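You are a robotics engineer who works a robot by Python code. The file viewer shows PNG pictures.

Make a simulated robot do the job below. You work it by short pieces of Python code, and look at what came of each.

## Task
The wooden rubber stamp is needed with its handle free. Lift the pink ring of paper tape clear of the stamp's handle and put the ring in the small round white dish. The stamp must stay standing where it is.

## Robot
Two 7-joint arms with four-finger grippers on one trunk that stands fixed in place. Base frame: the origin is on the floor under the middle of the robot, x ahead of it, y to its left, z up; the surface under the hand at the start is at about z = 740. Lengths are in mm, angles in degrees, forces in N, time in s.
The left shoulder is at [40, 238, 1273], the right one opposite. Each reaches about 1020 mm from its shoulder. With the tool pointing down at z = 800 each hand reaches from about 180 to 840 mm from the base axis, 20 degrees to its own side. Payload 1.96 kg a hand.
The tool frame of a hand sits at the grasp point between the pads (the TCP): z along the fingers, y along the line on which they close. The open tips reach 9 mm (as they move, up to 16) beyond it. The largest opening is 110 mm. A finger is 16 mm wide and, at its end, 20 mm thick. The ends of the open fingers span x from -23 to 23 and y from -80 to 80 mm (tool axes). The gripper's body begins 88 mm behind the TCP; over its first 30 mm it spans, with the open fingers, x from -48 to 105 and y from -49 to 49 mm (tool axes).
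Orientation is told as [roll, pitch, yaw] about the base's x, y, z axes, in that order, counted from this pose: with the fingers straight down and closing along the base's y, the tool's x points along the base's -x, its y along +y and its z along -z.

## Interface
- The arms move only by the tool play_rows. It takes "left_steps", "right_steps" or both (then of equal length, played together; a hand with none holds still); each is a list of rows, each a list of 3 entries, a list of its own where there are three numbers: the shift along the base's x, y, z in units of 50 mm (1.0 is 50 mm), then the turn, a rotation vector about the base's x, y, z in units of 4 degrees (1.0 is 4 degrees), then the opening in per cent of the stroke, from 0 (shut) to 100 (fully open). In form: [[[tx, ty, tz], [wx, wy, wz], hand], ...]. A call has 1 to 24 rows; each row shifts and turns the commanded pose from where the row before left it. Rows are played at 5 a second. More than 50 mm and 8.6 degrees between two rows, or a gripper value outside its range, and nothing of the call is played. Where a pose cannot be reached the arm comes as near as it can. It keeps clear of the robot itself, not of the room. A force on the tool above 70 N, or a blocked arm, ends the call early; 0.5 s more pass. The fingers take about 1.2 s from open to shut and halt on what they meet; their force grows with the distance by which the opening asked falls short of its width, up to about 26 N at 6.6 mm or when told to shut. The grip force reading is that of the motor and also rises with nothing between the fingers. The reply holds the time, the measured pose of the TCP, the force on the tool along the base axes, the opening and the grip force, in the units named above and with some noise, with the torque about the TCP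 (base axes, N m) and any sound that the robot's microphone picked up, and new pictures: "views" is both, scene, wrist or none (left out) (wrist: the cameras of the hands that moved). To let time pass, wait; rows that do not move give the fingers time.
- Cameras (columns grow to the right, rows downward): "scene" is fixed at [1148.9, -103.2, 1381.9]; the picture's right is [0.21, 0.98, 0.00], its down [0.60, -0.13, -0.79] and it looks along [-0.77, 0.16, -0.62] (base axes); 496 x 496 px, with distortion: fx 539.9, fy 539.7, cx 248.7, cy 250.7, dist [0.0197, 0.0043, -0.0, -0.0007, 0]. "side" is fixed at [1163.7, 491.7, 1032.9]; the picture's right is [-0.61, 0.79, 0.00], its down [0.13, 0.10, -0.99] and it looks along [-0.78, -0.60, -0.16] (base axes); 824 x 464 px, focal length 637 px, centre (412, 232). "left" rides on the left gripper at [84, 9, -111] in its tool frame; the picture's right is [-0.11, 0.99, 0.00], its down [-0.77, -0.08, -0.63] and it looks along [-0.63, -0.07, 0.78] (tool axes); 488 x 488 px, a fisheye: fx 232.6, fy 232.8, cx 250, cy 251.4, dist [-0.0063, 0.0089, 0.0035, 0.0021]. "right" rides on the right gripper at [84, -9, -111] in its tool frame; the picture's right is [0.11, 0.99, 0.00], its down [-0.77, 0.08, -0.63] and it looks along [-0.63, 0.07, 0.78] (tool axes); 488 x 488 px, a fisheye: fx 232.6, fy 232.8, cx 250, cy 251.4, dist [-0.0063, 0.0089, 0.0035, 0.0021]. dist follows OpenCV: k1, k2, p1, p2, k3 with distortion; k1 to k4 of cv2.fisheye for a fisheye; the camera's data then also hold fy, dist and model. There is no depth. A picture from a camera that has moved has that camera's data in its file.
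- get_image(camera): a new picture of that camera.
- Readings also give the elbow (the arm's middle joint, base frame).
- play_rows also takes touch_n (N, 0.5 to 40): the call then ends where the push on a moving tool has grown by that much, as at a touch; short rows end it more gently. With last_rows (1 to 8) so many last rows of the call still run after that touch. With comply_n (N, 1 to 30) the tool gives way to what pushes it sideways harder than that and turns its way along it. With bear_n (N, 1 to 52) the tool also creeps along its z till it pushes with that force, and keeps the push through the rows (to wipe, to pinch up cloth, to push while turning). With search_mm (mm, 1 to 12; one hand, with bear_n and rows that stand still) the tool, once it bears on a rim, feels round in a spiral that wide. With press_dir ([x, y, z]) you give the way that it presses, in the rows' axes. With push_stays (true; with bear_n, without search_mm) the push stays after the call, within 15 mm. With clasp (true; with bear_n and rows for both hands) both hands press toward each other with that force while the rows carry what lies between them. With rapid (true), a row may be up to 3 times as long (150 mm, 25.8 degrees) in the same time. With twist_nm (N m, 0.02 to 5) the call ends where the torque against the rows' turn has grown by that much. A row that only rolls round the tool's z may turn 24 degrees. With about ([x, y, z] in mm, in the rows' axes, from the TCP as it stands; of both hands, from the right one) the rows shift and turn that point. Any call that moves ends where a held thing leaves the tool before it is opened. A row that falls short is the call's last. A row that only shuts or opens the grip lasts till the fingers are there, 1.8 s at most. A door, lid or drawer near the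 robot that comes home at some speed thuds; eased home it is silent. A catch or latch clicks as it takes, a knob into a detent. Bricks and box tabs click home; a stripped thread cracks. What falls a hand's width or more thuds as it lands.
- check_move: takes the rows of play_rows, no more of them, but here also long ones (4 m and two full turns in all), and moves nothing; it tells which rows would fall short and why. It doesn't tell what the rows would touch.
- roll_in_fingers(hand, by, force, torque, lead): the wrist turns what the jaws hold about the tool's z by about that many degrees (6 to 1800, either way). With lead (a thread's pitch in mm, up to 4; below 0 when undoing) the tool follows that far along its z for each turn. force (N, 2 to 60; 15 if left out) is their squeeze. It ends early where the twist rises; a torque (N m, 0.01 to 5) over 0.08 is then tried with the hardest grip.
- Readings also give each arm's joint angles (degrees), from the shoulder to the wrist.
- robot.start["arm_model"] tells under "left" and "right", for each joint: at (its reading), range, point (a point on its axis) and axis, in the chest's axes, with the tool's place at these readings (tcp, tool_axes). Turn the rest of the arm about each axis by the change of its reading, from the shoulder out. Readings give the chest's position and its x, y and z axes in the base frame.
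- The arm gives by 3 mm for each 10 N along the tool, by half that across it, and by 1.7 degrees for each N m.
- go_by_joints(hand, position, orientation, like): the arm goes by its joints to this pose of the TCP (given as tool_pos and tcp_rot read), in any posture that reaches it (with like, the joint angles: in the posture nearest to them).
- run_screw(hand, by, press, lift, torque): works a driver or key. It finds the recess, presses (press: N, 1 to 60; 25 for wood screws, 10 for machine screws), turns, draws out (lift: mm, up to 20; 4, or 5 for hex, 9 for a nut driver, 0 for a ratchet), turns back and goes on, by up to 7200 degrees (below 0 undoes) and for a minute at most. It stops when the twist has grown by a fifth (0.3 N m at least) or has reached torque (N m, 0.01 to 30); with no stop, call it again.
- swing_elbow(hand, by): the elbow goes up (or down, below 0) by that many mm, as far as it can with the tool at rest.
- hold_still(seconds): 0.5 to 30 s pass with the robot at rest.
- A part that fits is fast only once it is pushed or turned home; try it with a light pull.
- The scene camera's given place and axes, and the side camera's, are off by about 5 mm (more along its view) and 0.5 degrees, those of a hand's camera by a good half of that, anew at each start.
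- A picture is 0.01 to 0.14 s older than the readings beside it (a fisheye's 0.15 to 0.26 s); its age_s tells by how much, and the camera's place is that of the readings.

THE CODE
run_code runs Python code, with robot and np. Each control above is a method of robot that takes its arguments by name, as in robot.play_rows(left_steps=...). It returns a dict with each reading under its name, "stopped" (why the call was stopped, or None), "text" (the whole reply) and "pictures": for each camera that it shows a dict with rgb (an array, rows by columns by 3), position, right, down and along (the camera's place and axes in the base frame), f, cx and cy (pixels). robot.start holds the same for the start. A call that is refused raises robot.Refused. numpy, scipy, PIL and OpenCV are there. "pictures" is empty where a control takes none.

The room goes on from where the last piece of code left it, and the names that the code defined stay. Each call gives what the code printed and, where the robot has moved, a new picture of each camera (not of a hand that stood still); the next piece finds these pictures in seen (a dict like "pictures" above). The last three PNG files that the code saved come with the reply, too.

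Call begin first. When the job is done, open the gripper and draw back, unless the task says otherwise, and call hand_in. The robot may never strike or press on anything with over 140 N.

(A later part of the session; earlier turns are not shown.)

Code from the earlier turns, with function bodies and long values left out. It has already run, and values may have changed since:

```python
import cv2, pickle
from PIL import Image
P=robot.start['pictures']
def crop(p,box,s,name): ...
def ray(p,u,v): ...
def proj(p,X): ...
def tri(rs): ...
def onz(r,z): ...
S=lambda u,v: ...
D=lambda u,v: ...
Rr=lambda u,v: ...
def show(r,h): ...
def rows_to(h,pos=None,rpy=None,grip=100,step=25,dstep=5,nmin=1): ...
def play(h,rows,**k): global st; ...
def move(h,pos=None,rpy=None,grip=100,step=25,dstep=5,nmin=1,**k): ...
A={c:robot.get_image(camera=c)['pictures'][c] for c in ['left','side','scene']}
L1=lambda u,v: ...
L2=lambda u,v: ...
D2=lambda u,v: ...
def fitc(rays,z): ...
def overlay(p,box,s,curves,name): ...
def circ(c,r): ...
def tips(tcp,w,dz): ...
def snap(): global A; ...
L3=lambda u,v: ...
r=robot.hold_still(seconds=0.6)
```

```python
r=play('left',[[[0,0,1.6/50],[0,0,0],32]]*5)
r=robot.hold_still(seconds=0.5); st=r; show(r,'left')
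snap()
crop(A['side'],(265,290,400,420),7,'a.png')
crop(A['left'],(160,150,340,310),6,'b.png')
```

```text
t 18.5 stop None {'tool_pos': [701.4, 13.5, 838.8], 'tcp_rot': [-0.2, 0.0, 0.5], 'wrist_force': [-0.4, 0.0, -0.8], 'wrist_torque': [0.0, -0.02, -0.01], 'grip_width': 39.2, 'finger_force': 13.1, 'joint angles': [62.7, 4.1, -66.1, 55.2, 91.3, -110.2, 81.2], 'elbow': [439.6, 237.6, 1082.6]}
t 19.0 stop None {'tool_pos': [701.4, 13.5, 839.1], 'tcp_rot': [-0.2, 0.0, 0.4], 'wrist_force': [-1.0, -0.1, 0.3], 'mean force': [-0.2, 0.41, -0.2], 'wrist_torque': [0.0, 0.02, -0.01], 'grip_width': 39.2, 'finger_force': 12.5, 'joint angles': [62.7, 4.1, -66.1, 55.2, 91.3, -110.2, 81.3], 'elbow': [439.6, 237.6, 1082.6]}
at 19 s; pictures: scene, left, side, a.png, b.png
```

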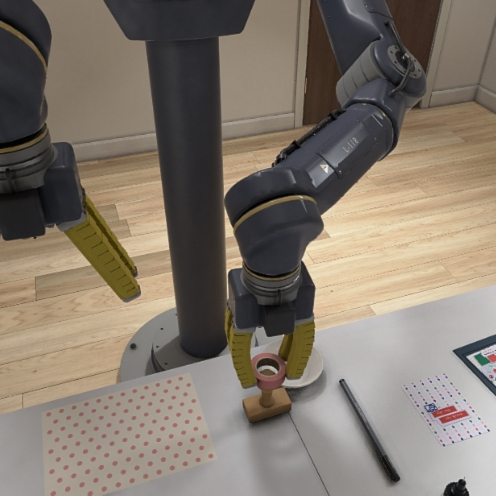

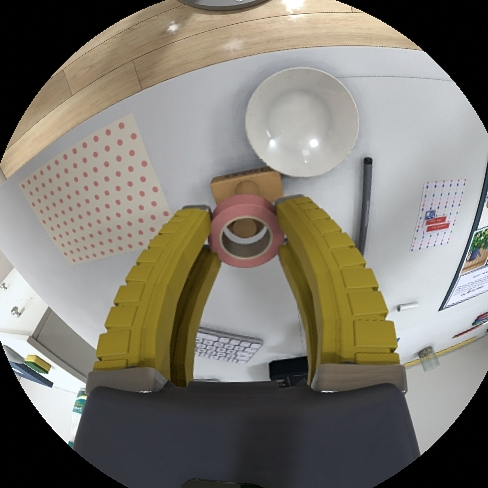

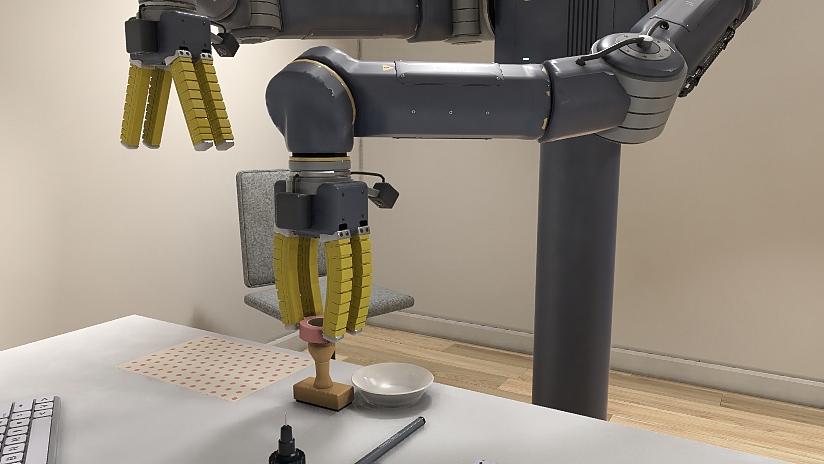

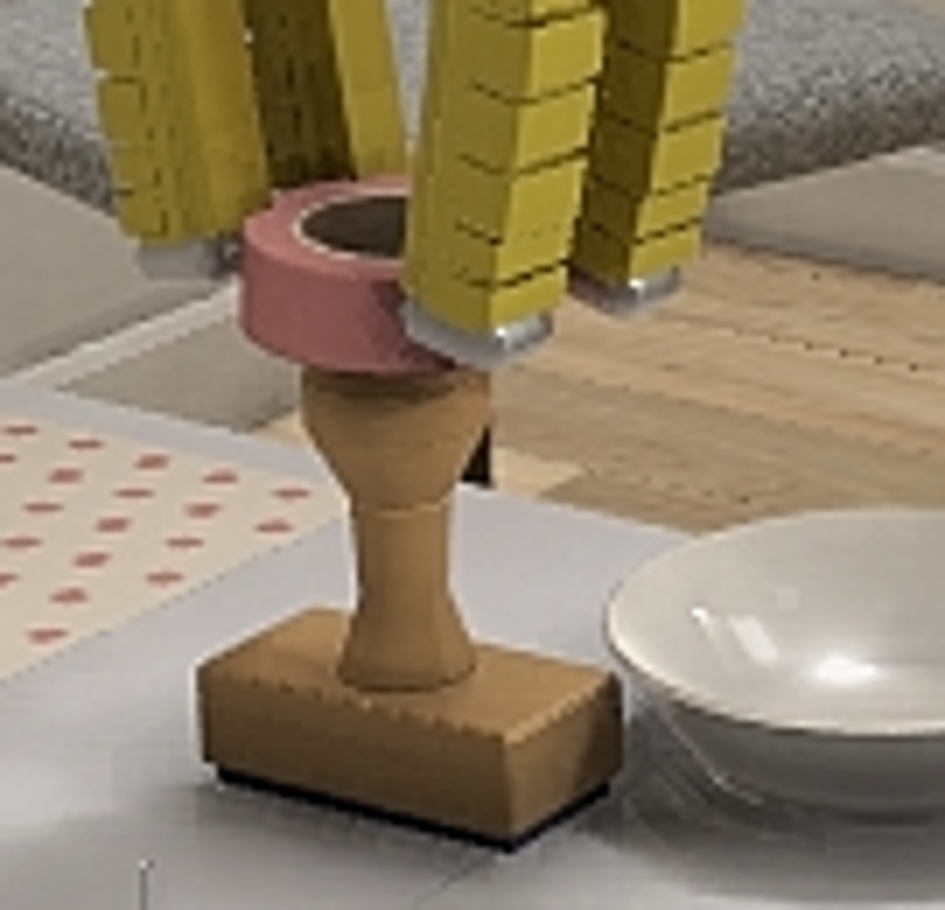

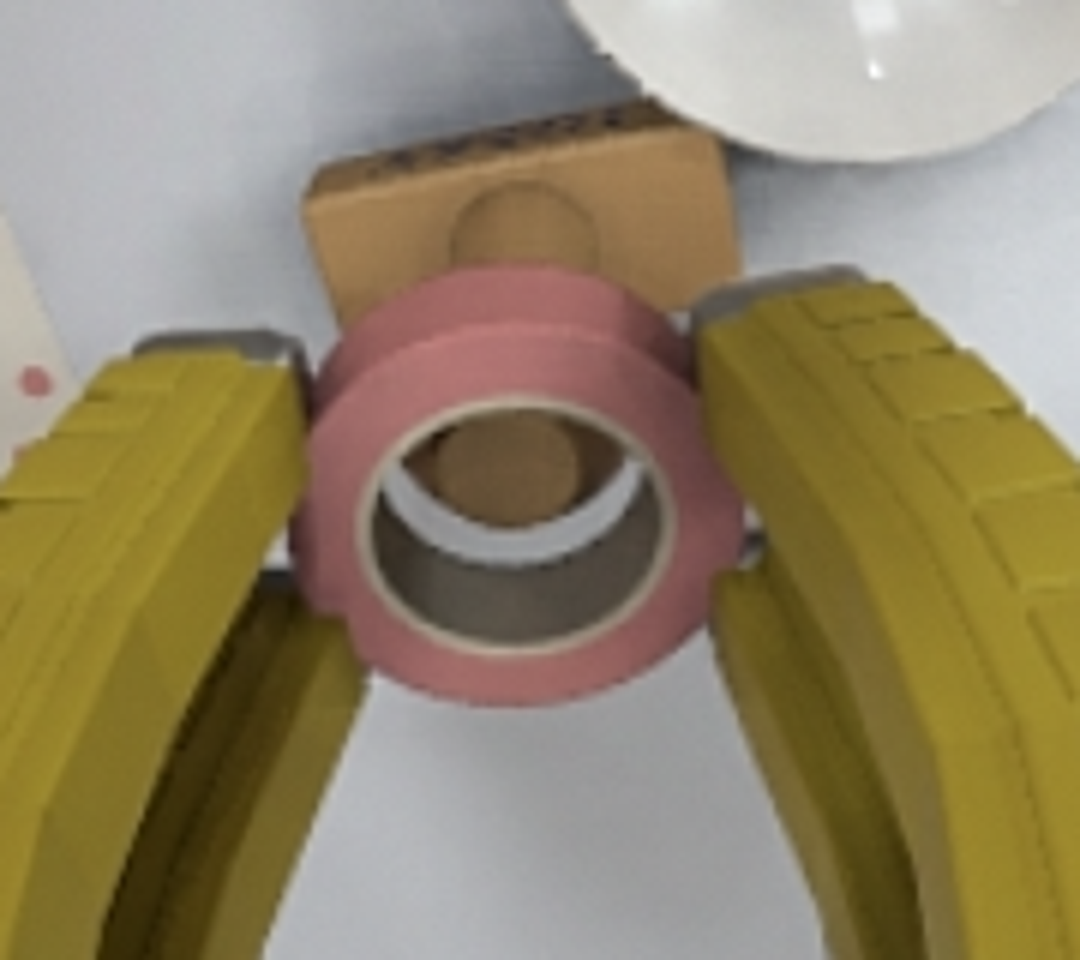

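```python
r=play('left',[[[0,0,3/50],[0,0,0],32]]*4+[[[0,0,6/50],[0,0,0],32]]*4,views='side')
crop(r['pictures']['side'],(265,260,445,420),5,'c.png')
assert r['stopped'] is None and r['left_finger_force']>8
r=move('left',[643,66,875],[0,0,0],32,step=10)
assert r['stopped'] is None and r['left_finger_force']>8
r=move('left',[643,66,805],[0,0,0],32,step=8)
r=robot.hold_still(seconds=0.5); st=r; show(r,'left')
snap()
crop(A['side'],(280,300,450,420),7,'a.png')
crop(A['left'],(150,110,350,310),5,'b.png')
```

```text
Traceback (most recent call last):
  File "code12", line 2, in <module>
    r=play('left',[[[0,0,3/50],[0,0,0],32]]*4+[[[0,0,6/50],[0,0,0],32]]*4,views='side')
  File "code3", line 14, in play
    r=robot.play_rows(**{h+'_steps':rows},**k); st=r; show(r,h); return r
Refused: views must be both, scene, wrist or none
at 19 s; pictures: none, as the robot has not moved
```

```python
r=play('left',[[[0,0,3/50],[0,0,0],32]]*4+[[[0,0,6/50],[0,0,0],32]]*4)
snap(); crop(A['side'],(265,260,445,420),5,'c.png')
assert r['stopped'] is None and r['left_finger_force']>8
r=move('left',[643,66,875],[0,0,0],32,step=10)
assert r['stopped'] is None and r['left_finger_force']>8
r=move('left',[643,66,805],[0,0,0],32,step=8)
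r=robot.hold_still(seconds=0.5); st=r; show(r,'left')
snap()
crop(A['side'],(280,300,450,420),7,'a.png')
crop(A['left'],(150,110,350,310),5,'b.png')
```

```text
t 21.1 stop None {'tool_pos': [702.3, 16.1, 874.1], 'tcp_rot': [-0.1, 0.0, 0.5], 'wrist_force': [0.1, -0.1, 0.9], 'wrist_torque': [0.03, 0.02, -0.01], 'grip_width': 39.2, 'finger_force': 12.9, 'joint angles': [64.9, 5.2, -65.9, 58.6, 95.6, -114.8, 85.4], 'elbow': [447.7, 244.2, 1096.4]}
t 23.2 stop None {'tool_pos': [643.5, 65.1, 874.6], 'tcp_rot': [0.0, 0.2, 0.0], 'wrist_force': [-0.1, 0.4, -0.9], 'wrist_torque': [0.04, 0.02, -0.01], 'grip_width': 39.2, 'finger_force': 12.7, 'joint angles': [61.9, 16.2, -68.4, 78.9, 101.5, -119.1, 96.2], 'elbow': [426.3, 331.7, 1080.5]}
t 25.6 stop None {'tool_pos': [643.0, 66.3, 805.3], 'tcp_rot': [-0.1, -0.2, -0.1], 'wrist_force': [-0.5, 0.1, -0.8], 'wrist_torque': [-0.03, -0.01, -0.02], 'grip_width': 39.2, 'finger_force': 13.1, 'joint angles': [55.9, 14.6, -66.9, 74.1, 91.5, -112.3, 88.5], 'elbow': [410.3, 319.4, 1040.8]}
t 26.1 stop None {'tool_pos': [642.9, 66.3, 805.3], 'tcp_rot': [-0.1, -0.2, -0.1], 'wrist_force': [-0.3, -0.4, 0.3], 'mean force': [0.07, 0.09, 0.33], 'wrist_torque': [0.0, 0.02, 0.0], 'grip_width': 39.2, 'finger_force': 12.7, 'joint angles': [55.9, 14.6, -66.9, 74.1, 91.5, -112.3, 88.5], 'elbow': [410.3, 319.4, 1040.8]}
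at 26 s; pictures: scene, left, side, c.png, a.png, b.png
```

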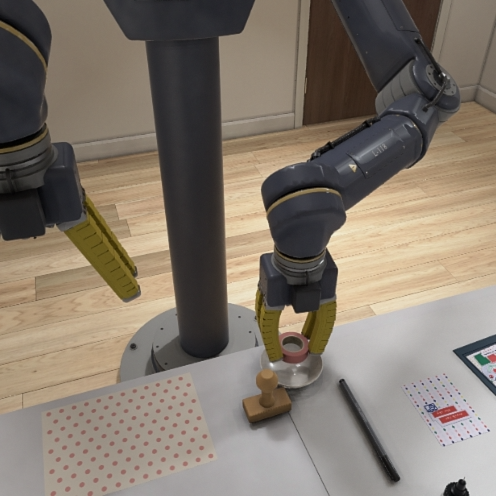

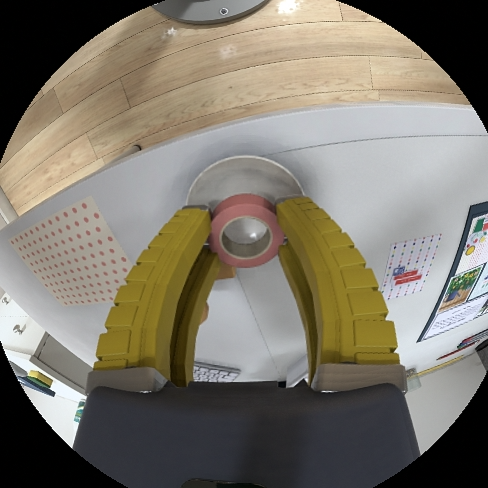

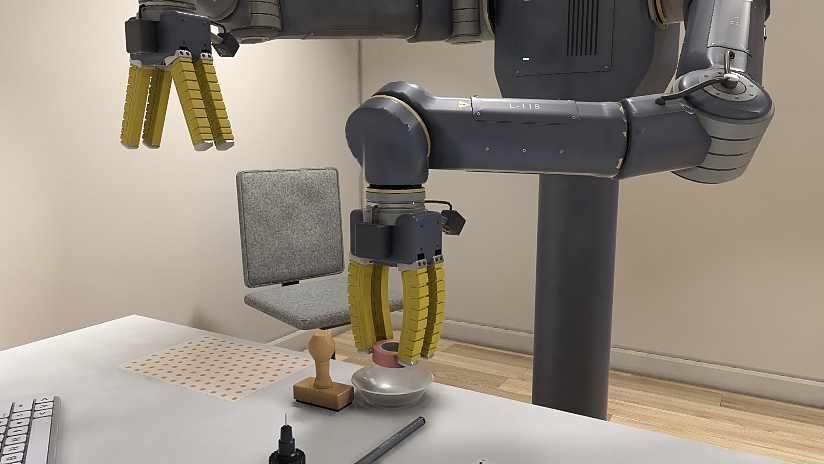

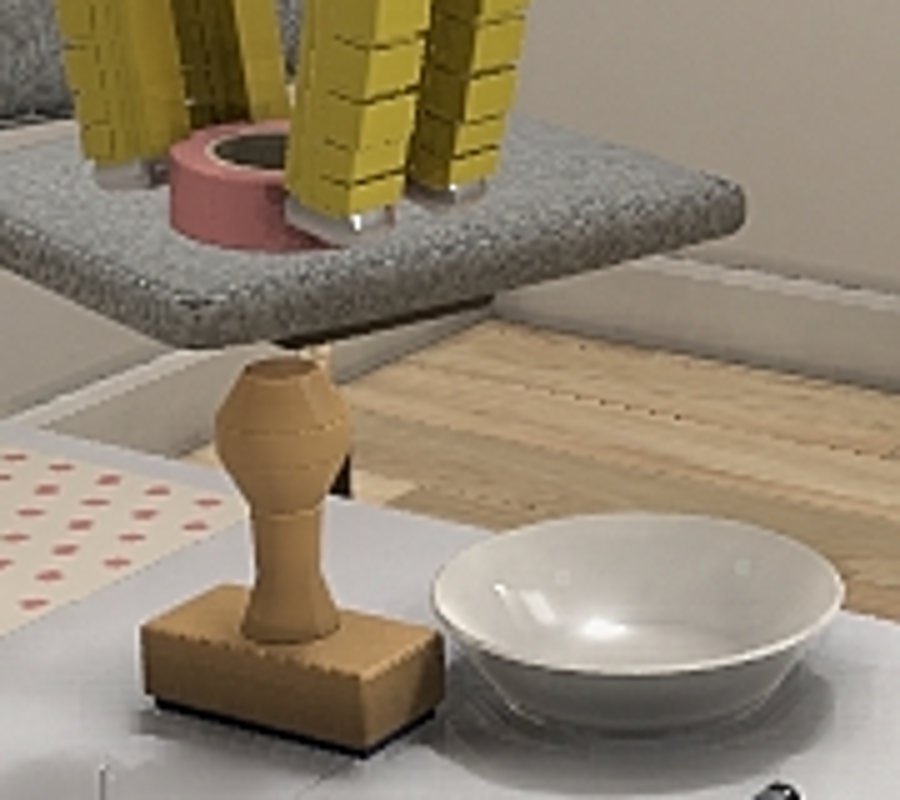

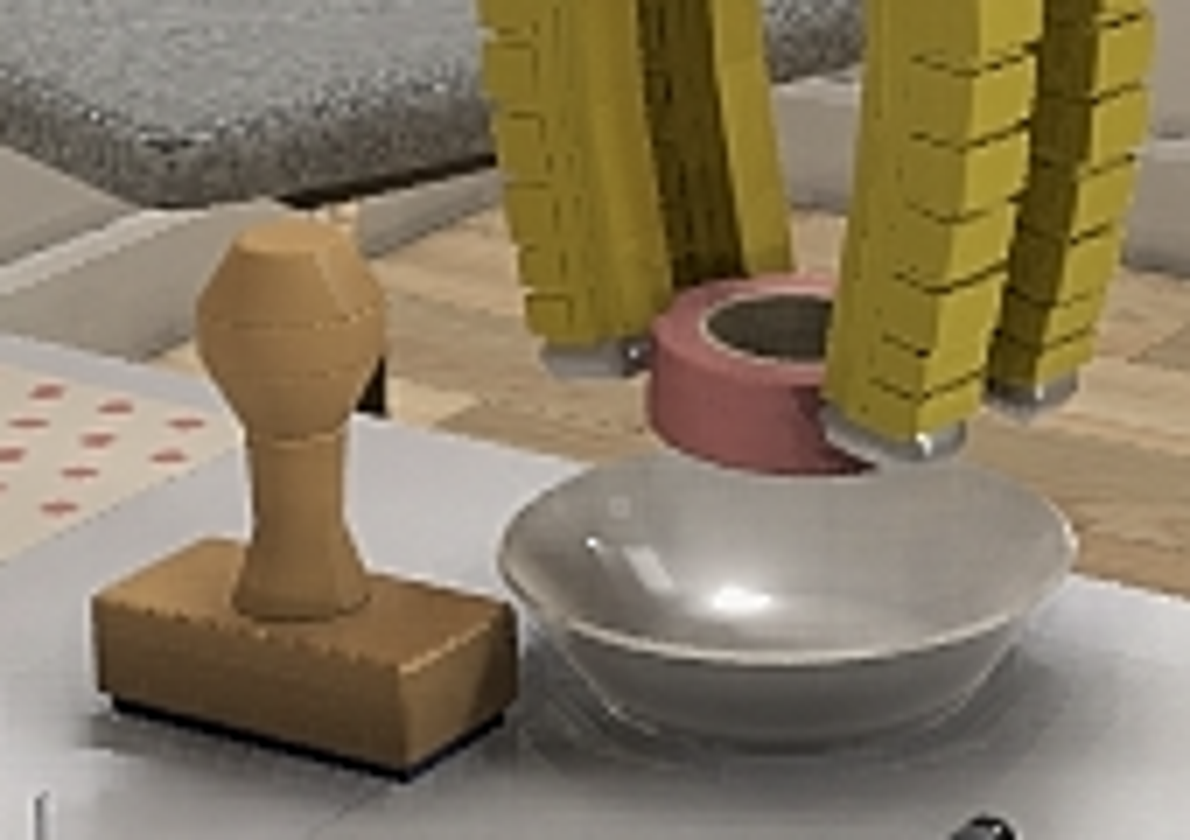

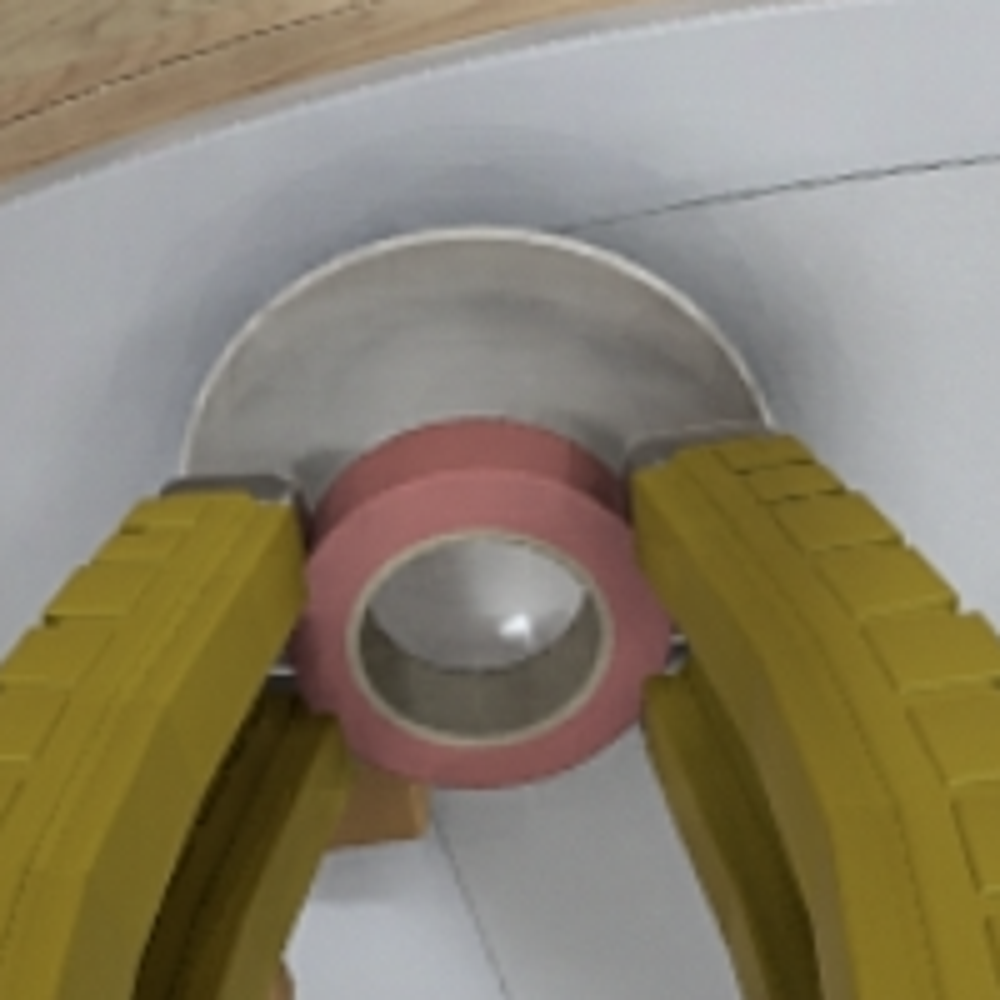

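```python
L4=lambda u,v: ray(A['left'],150+u/5-.5,110+v/5-.5)
for z in (761,764): print('dish',z,fitc([L4(*p) for p in [(181,470),(240,322),(350,250),(480,226),(620,252),(715,327),(773,420)]],z))
print('ring',fitc([L4(*p) for p in [(354,638),(607,635),(480,534),(480,741)]],824-830.6+805.3))
r=play('left',[[[0,0,-3/50],[0,0,0],32]]*6+[[[0,0,-1.5/50],[0,0,0],32]]*6,touch_n=2)
r=robot.hold_still(seconds=0.5); st=r; show(r,'left')
snap()
crop(A['side'],(330,330,450,420),9,'a.png')
crop(A['left'],(150,130,350,310),5,'b.png')
crop(A['scene'],(230,320,340,430),8,'c.png')
```

```text
dish 761 (array([644.4,  62.7,  46.7]), np.float64(0.52))
dish 764 (array([642.7,  63. ,  45.8]), np.float64(0.51))
ring (array([640.5,  64. ,  15.8]), np.float64(0.06))
t 28.8 stop None {'tool_pos': [643.1, 66.4, 779.5], 'tcp_rot': [-0.1, -0.2, -0.1], 'wrist_force': [0.0, -0.5, -1.3], 'wrist_torque': [0.0, 0.07, 0.03], 'grip_width': 39.2, 'finger_force': 13.0, 'joint angles': [54.2, 13.7, -66.9, 71.1, 88.1, -108.9, 85.2], 'elbow': [399.8, 314.7, 1028.2]}
t 29.3 stop None {'tool_pos': [643.1, 66.3, 779.3], 'tcp_rot': [-0.1, -0.2, -0.1], 'wrist_force': [-0.2, -0.2, -0.2], 'mean force': [-0.13, 0.04, 0.0], 'wrist_torque': [0.02, -0.02, 0.0], 'grip_width': 39.2, 'finger_force': 13.1, 'joint angles': [54.2, 13.7, -66.9, 71.1, 88.0, -108.9, 85.2], 'elbow': [399.8, 314.7, 1028.2]}
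at 29 s; pictures: scene, left, side, a.png, b.png, c.png
```

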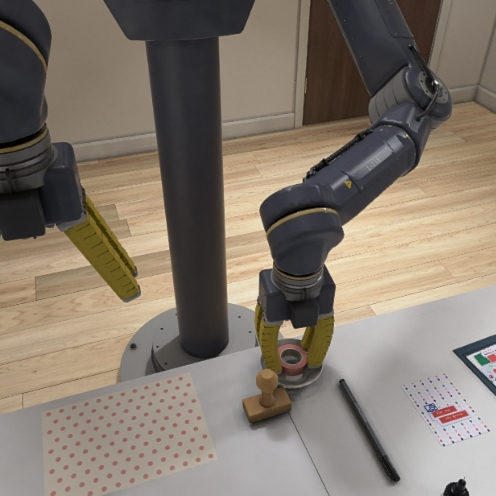

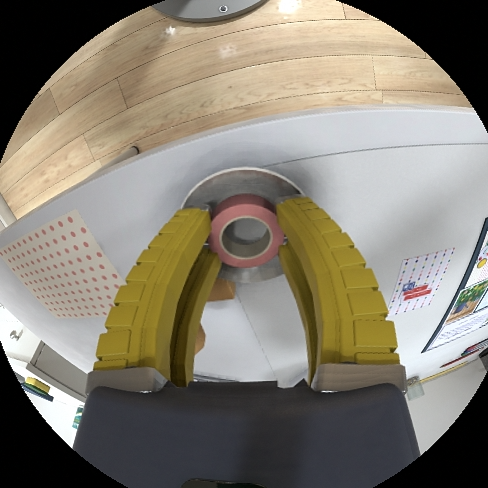

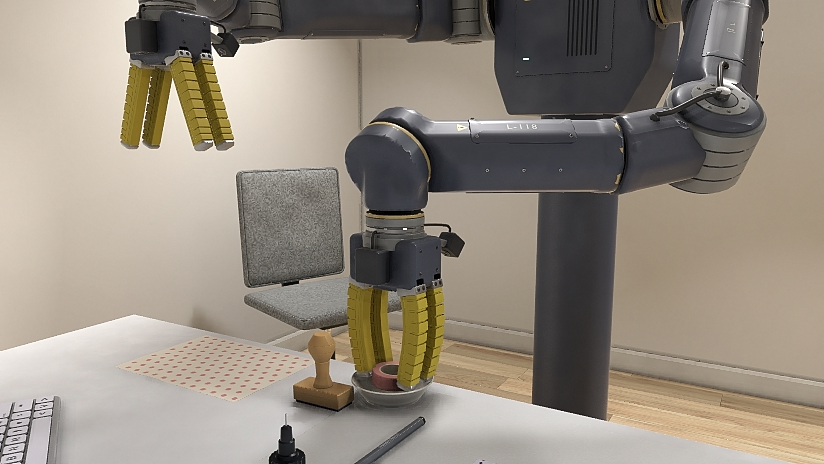

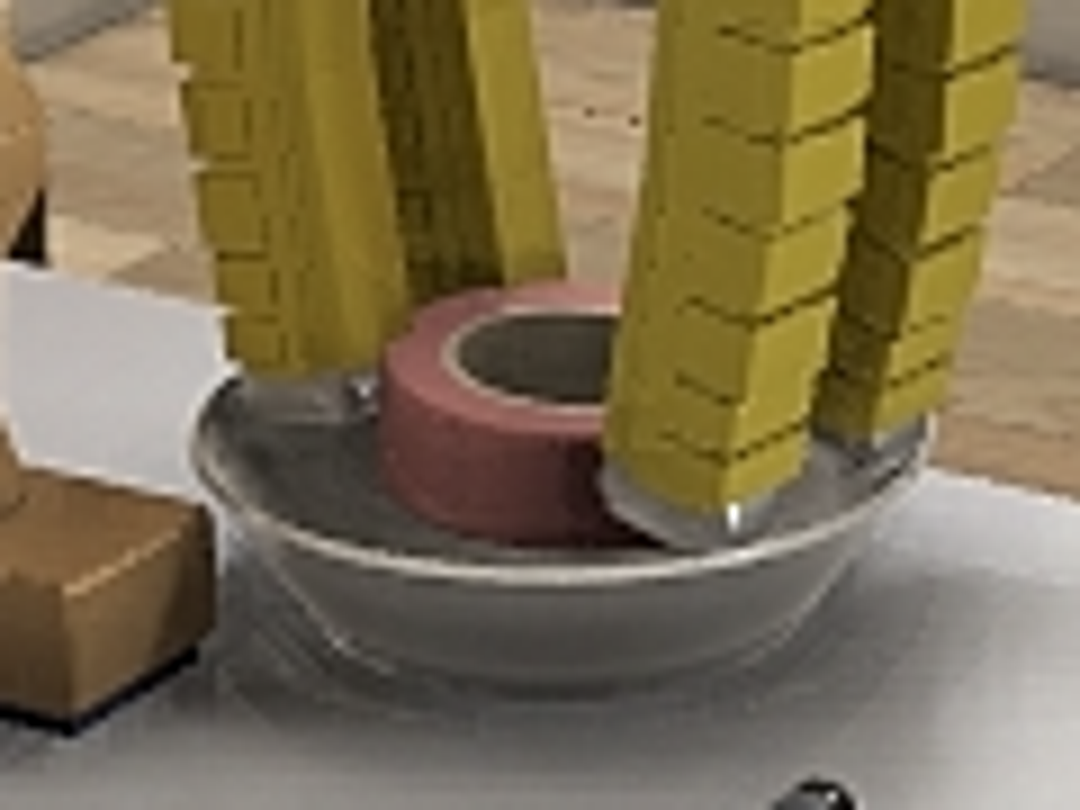

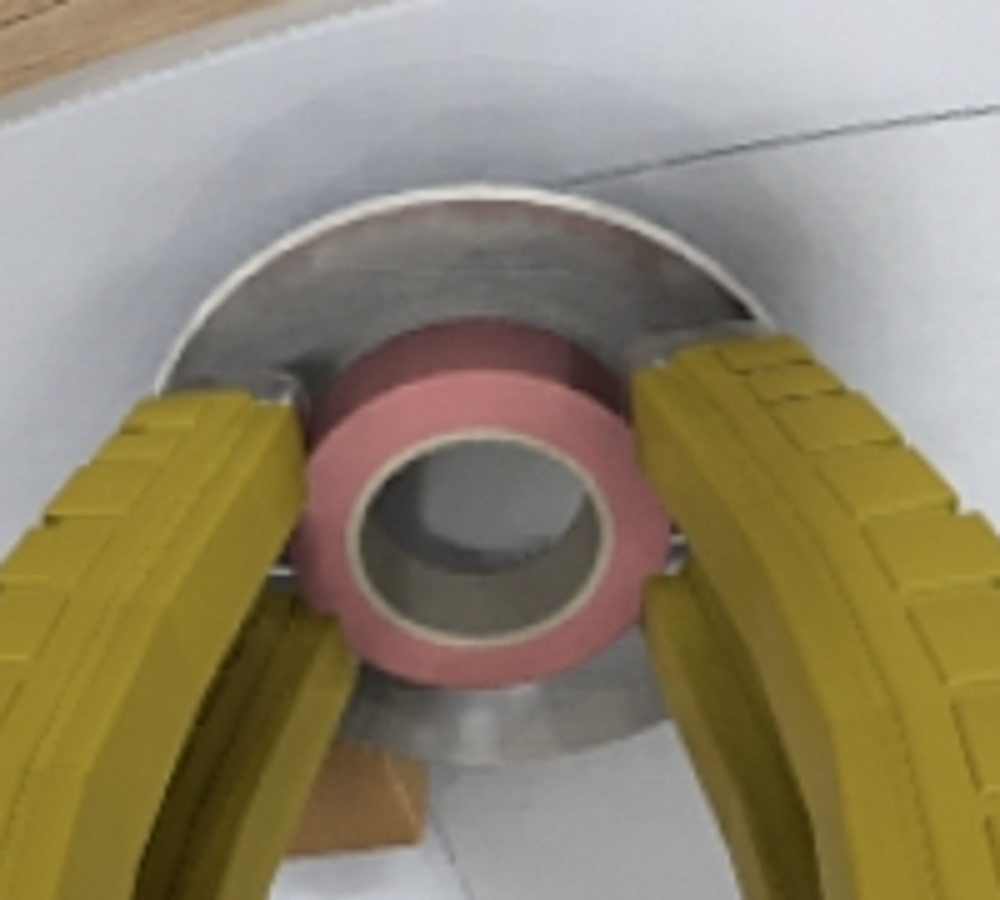

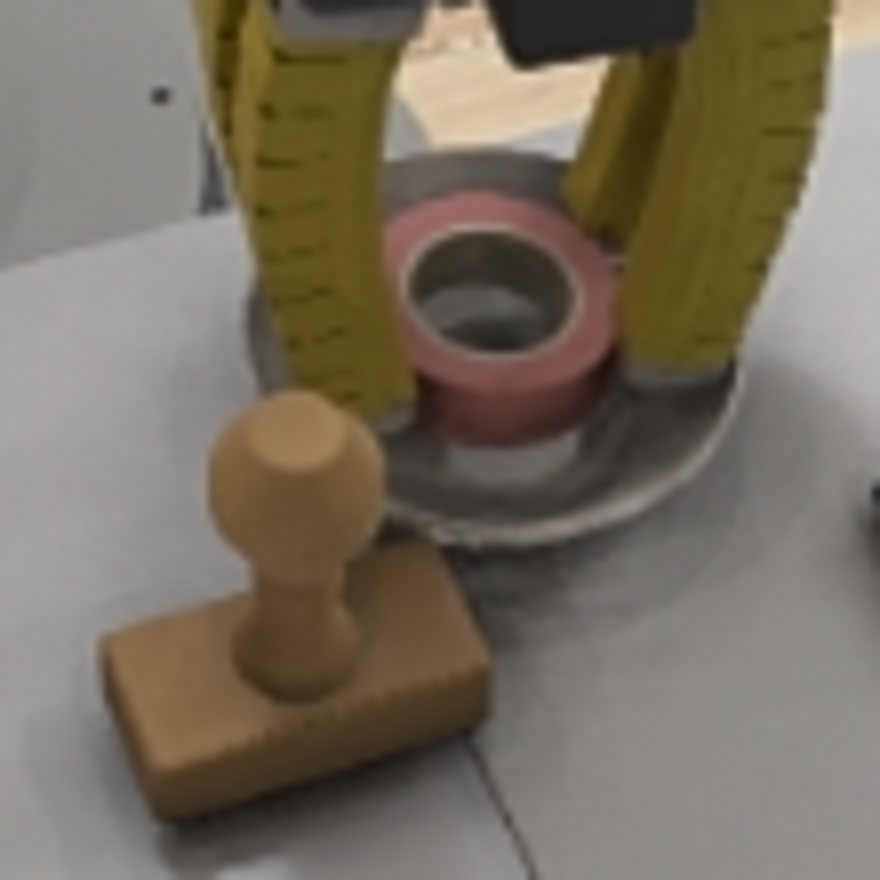

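```python
r=play('left',[[[0.7/50,-0.6/50,-0.5/50],[0,0,0],32]]*2+[[[0,0,-0.7/50],[0,0,0],32]]*3,touch_n=1.5)
r=robot.hold_still(seconds=0.8); st=r; show(r,'left')
snap()
crop(A['side'],(330,330,450,420),9,'a.png')
crop(A['left'],(150,130,350,310),5,'b.png')
```

```text
t 30.7 stop stopped in row 5 (left hand): the force on the tool changed by as much as was asked; the commanded pose now lies on the row's line, as far along as the tool got {'tool_pos': [643.6, 63.8, 777.2], 'tcp_rot': [-0.1, -0.2, -0.1], 'wrist_force': [-0.8, 0.4, 0.3], 'wrist_torque': [0.05, 0.01, 0.01], 'grip_width': 38.9, 'finger_force': 12.6, 'joint angles': [54.2, 13.4, -66.9, 70.6, 87.9, -108.7, 84.9], 'elbow': [403.9, 311.3, 1030.6]}
t 31.5 stop None {'tool_pos': [643.6, 63.9, 777.2], 'tcp_rot': [-0.1, -0.2, -0.1], 'wrist_force': [-0.7, -0.3, 1.2], 'mean force': [-0.05, 0.03, 0.69], 'wrist_torque': [0.06, 0.03, 0.04], 'grip_width': 38.9, 'finger_force': 13.2, 'joint angles': [54.2, 13.4, -66.9, 70.6, 87.9, -108.7, 84.9], 'elbow': [403.9, 311.3, 1030.6]}
at 32 s; pictures: scene, side, a.png, b.png
```

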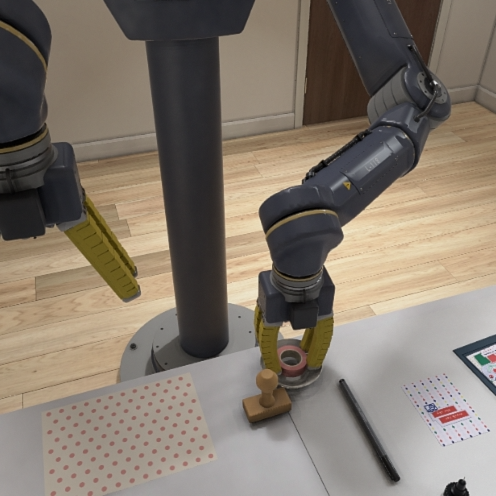

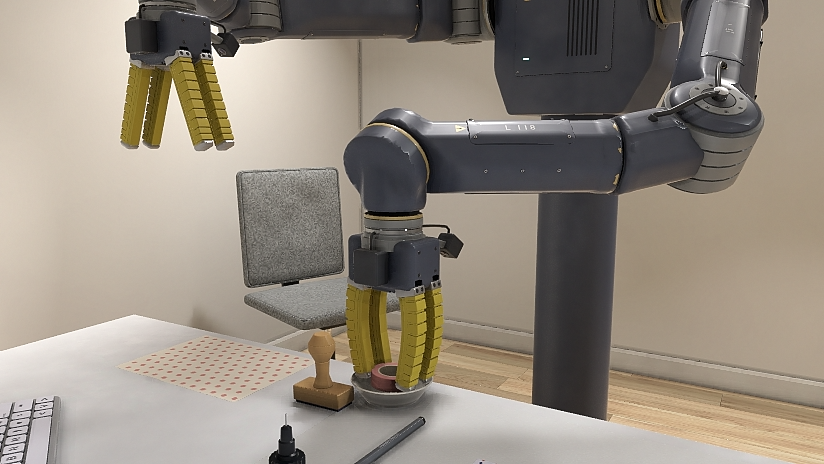

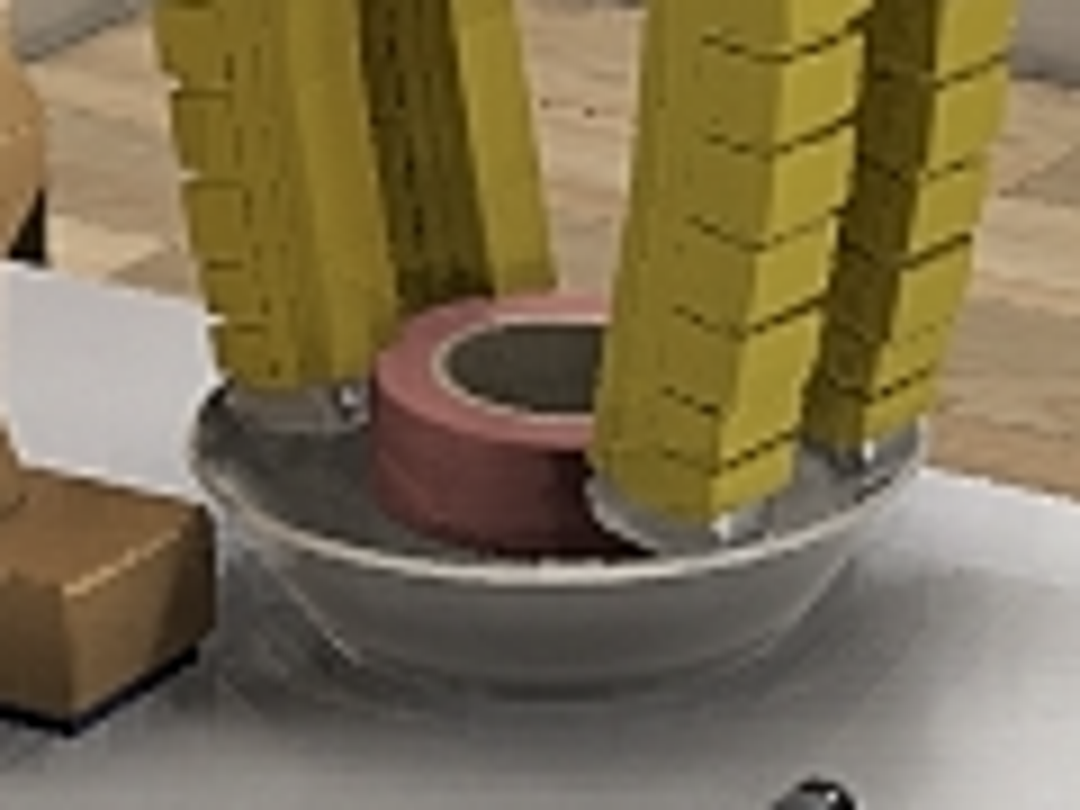

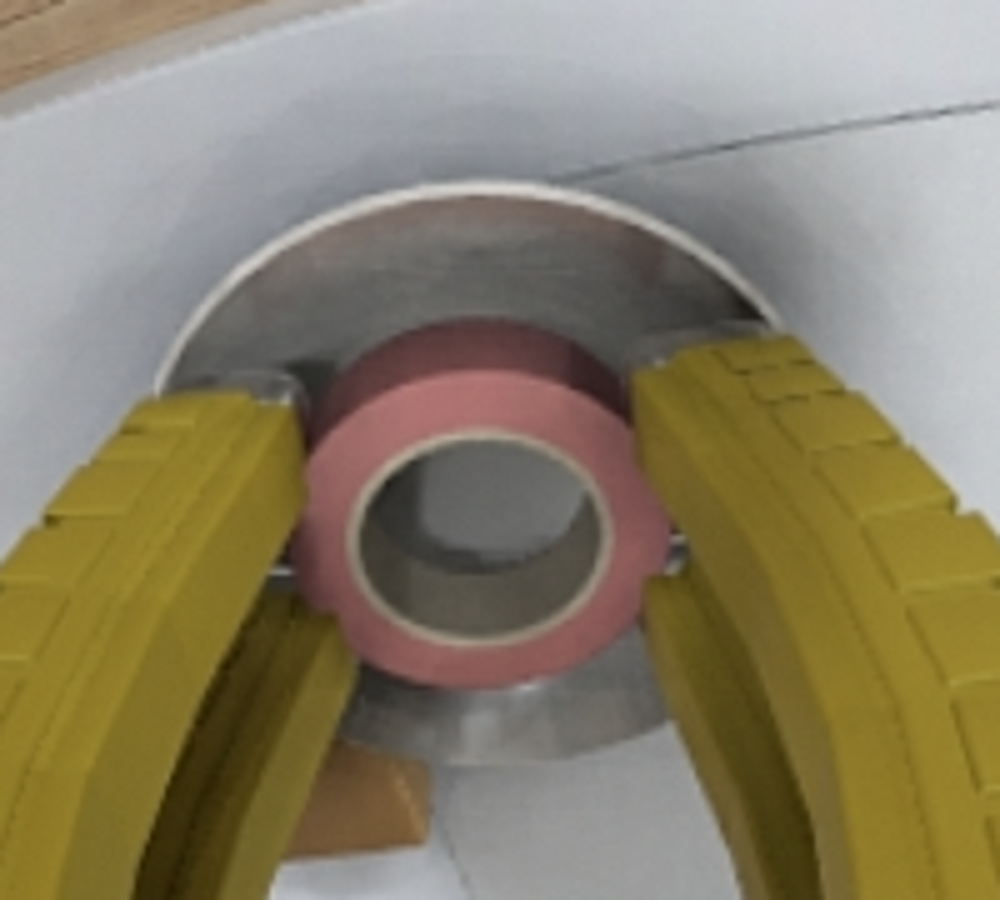

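```python
r=play('left',[[[0,0.5/50,1.5/50],[0,0,0],32],[[0,0,0],[0,0,0],32]])
r=play('left',[[[0,0,0],[0,0,0],36],[[0,0,0],[0,0,0],36],[[0,0,0],[0,0,0],41],[[0,0,0],[0,0,0],41]])
print(r['text'])
r=robot.hold_still(seconds=0.8); st=r; show(r,'left')
snap()
crop(A['side'],(330,330,450,420),9,'a.png')
crop(A['left'],(150,130,350,310),5,'b.png')
```

```text
t 32.1 stop None {'tool_pos': [644.1, 65.6, 779.0], 'tcp_rot': [-0.1, -0.2, -0.1], 'wrist_force': [-0.3, 0.3, 0.1], 'wrist_torque': [0.03, -0.03, -0.01], 'grip_width': 39.0, 'finger_force': 12.4, 'joint angles': [54.2, 13.6, -66.9, 70.8, 88.0, -108.8, 85.0], 'elbow': [399.2, 310.6, 1026.9]}
t 33.5 stop None {'tool_pos': [644.2, 65.5, 779.0], 'tcp_rot': [-0.1, -0.2, -0.1], 'wrist_force': [-0.1, -0.4, 0.2], 'mean force': [-0.04, 0.15, 0.14], 'wrist_torque': [0.03, 0.0, 0.0], 'grip_width': 46.5, 'finger_force': 3.3, 'joint angles': [54.2, 13.6, -66.9, 70.8, 88.0, -108.8, 84.9], 'elbow': [399.2, 310.6, 1026.9]}
t: 33.5
left_tool_pos: [644.2, 65.5, 779.0]
left_tcp_rot: [-0.1, -0.2, -0.1]
left_wrist_force: [-0.1, -0.4, 0.2]
left_mean force: [-0.04, 0.15, 0.14]
left_wrist_torque: [0.03, 0.0, 0.0]
left_grip_width: 46.5
left_finger_force: 3.3
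left_joint angles: [54.2, 13.6, -66.9, 70.8, 88.0, -108.8, 84.9]
left_elbow: [399.2, 310.6, 1026.9]
right_tool_pos: [724.6, -207.5, 1023.2]
right_tcp_rot: [0.0, 0.0, 3.3]
right_wrist_force: [0.0, -1.2, -0.7]
right_mean force: [-0.15, -0.16, -0.07]
right_wrist_torque: [0.03, -0.01, 0.0]
right_grip_width: 110.1
right_finger_force: 0.0
right_joint angles: [84.3, 27.3, -82.5, 69.6, 120.8, -113.5, 75.8]
right_elbow: [446.7, -414.7, 1236.6]
left joints allow a turn about the tool's z of: [250.0, -80.0]
chest position: [-0.0, 0.1, 1273.9]
chest axes: [[1.0, 0.0, 0.0], [0.0, 1.0, 0.0], [0.0, 0.0, 1.0]]
t 34.3 stop None {'tool_pos': [644.1, 65.5, 779.0], 'tcp_rot': [-0.1, -0.2, -0.1], 'wrist_force': [-0.6, 0.1, -0.3], 'mean force': [0.03, 0.01, 0.07], 'wrist_torque': [0.0, 0.04, 0.01], 'grip_width': 46.5, 'finger_force': 3.4, 'joint angles': [54.2, 13.6, -66.9, 70.8, 88.0, -108.8, 84.9], 'elbow': [399.2, 310.6, 1026.9]}
at 34 s; pictures: scene, left, side, a.png, b.png
```

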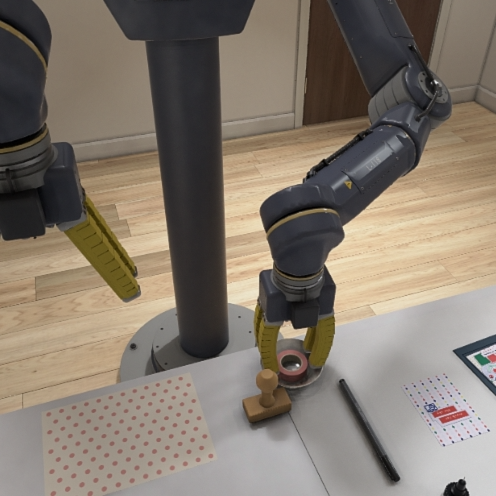

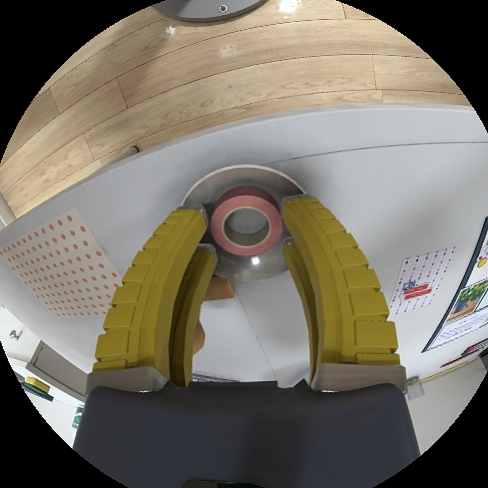

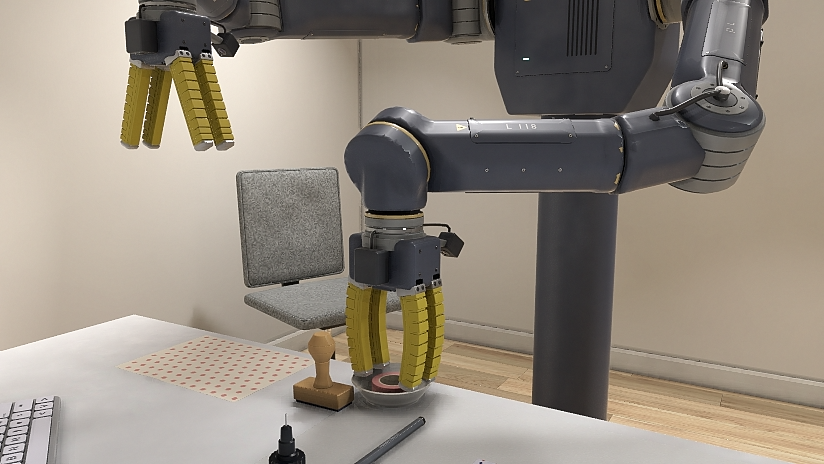

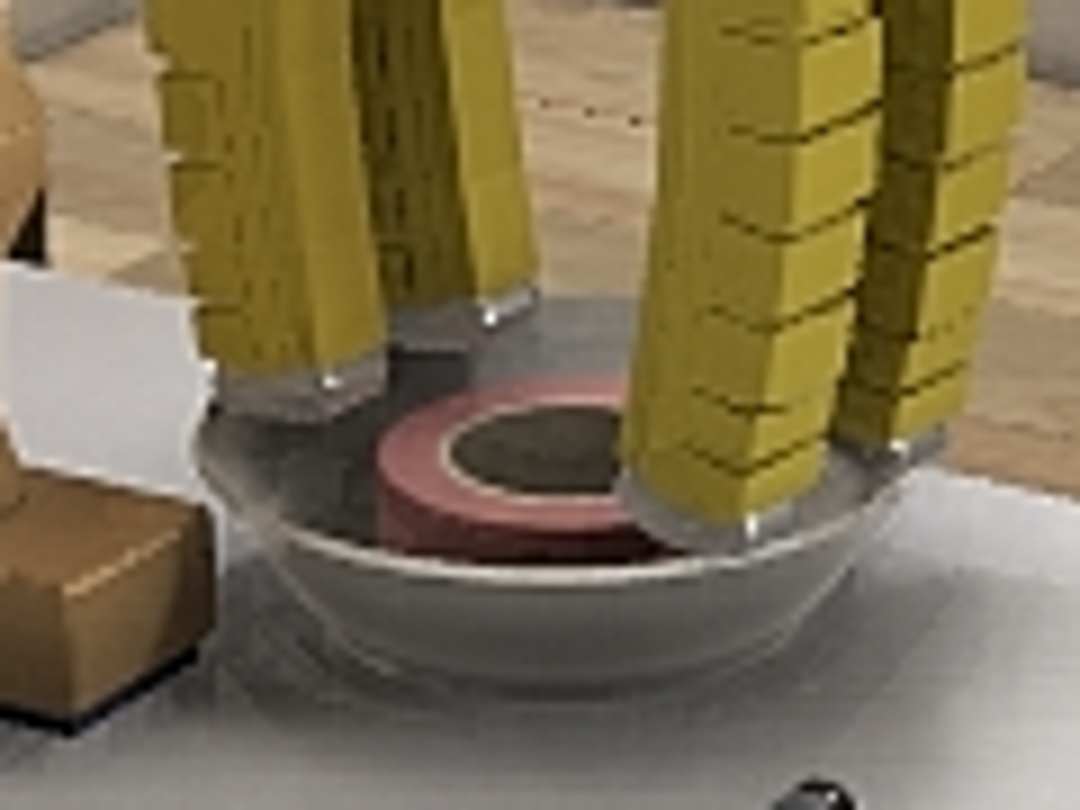

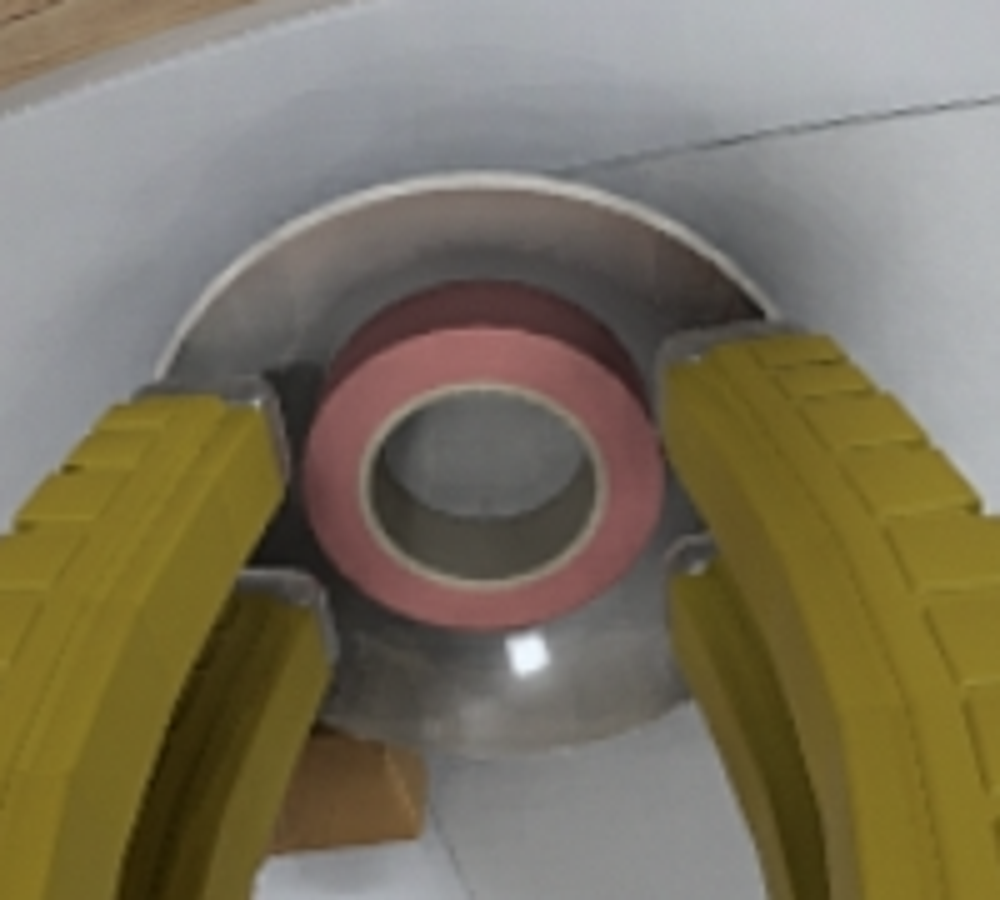

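```python
r=play('left',[[[0,0,4/50],[0,0,0],41]]*3+[[[0,0,15/50],[0,0,0],41]]*8)
assert r['stopped'] is None
r=move('left',[590,220,980],[0,0,0],100,step=22)
r=robot.hold_still(seconds=1.5); st=r; show(r,'left')
snap()
for c,box,s,n in [('side',(280,305,450,425),5,'a.png'),('scene',(225,325,340,435),6,'b.png')]:
    im=np.hstack([p['rgb'][box[1]:box[3],box[0]:box[2]] for p in (P[c],A[c])])
    Image.fromarray(cv2.resize(im,None,fx=s,fy=s,interpolation=cv2.INTER_CUBIC)).save(n)
```

```text
t 36.9 stop None {'tool_pos': [643.8, 64.9, 911.0], 'tcp_rot': [-0.1, -0.3, -0.1], 'wrist_force': [0.0, -0.3, 0.0], 'wrist_torque': [0.01, 0.01, -0.03], 'grip_width': 46.5, 'finger_force': 3.3, 'joint angles': [65.4, 17.4, -69.5, 81.8, 106.2, -121.2, 99.8], 'elbow': [437.1, 341.4, 1102.5]}
t 39.2 stop None {'tool_pos': [589.5, 219.6, 979.7], 'tcp_rot': [-0.1, -0.1, -0.1], 'wrist_force': [-0.1, -0.1, -1.1], 'wrist_torque': [-0.01, 0.02, 0.03], 'grip_width': 110.2, 'finger_force': 0.0, 'joint angles': [68.6, 38.7, -68.1, 101.4, 119.4, -125.7, 102.3], 'elbow': [386.5, 491.2, 1152.2]}
t 40.7 stop None {'tool_pos': [589.3, 220.0, 980.0], 'tcp_rot': [0.1, 0.0, 0.0], 'wrist_force': [-0.2, -0.4, 0.3], 'mean force': [0.0, 0.15, 0.01], 'wrist_torque': [-0.01, -0.03, 0.01], 'grip_width': 110.2, 'finger_force': 0.1, 'joint angles': [68.7, 38.6, -68.2, 101.4, 119.6, -125.8, 102.4], 'elbow': [386.5, 491.2, 1152.2]}
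at 41 s; pictures: scene, left, side, a.png, b.png
```

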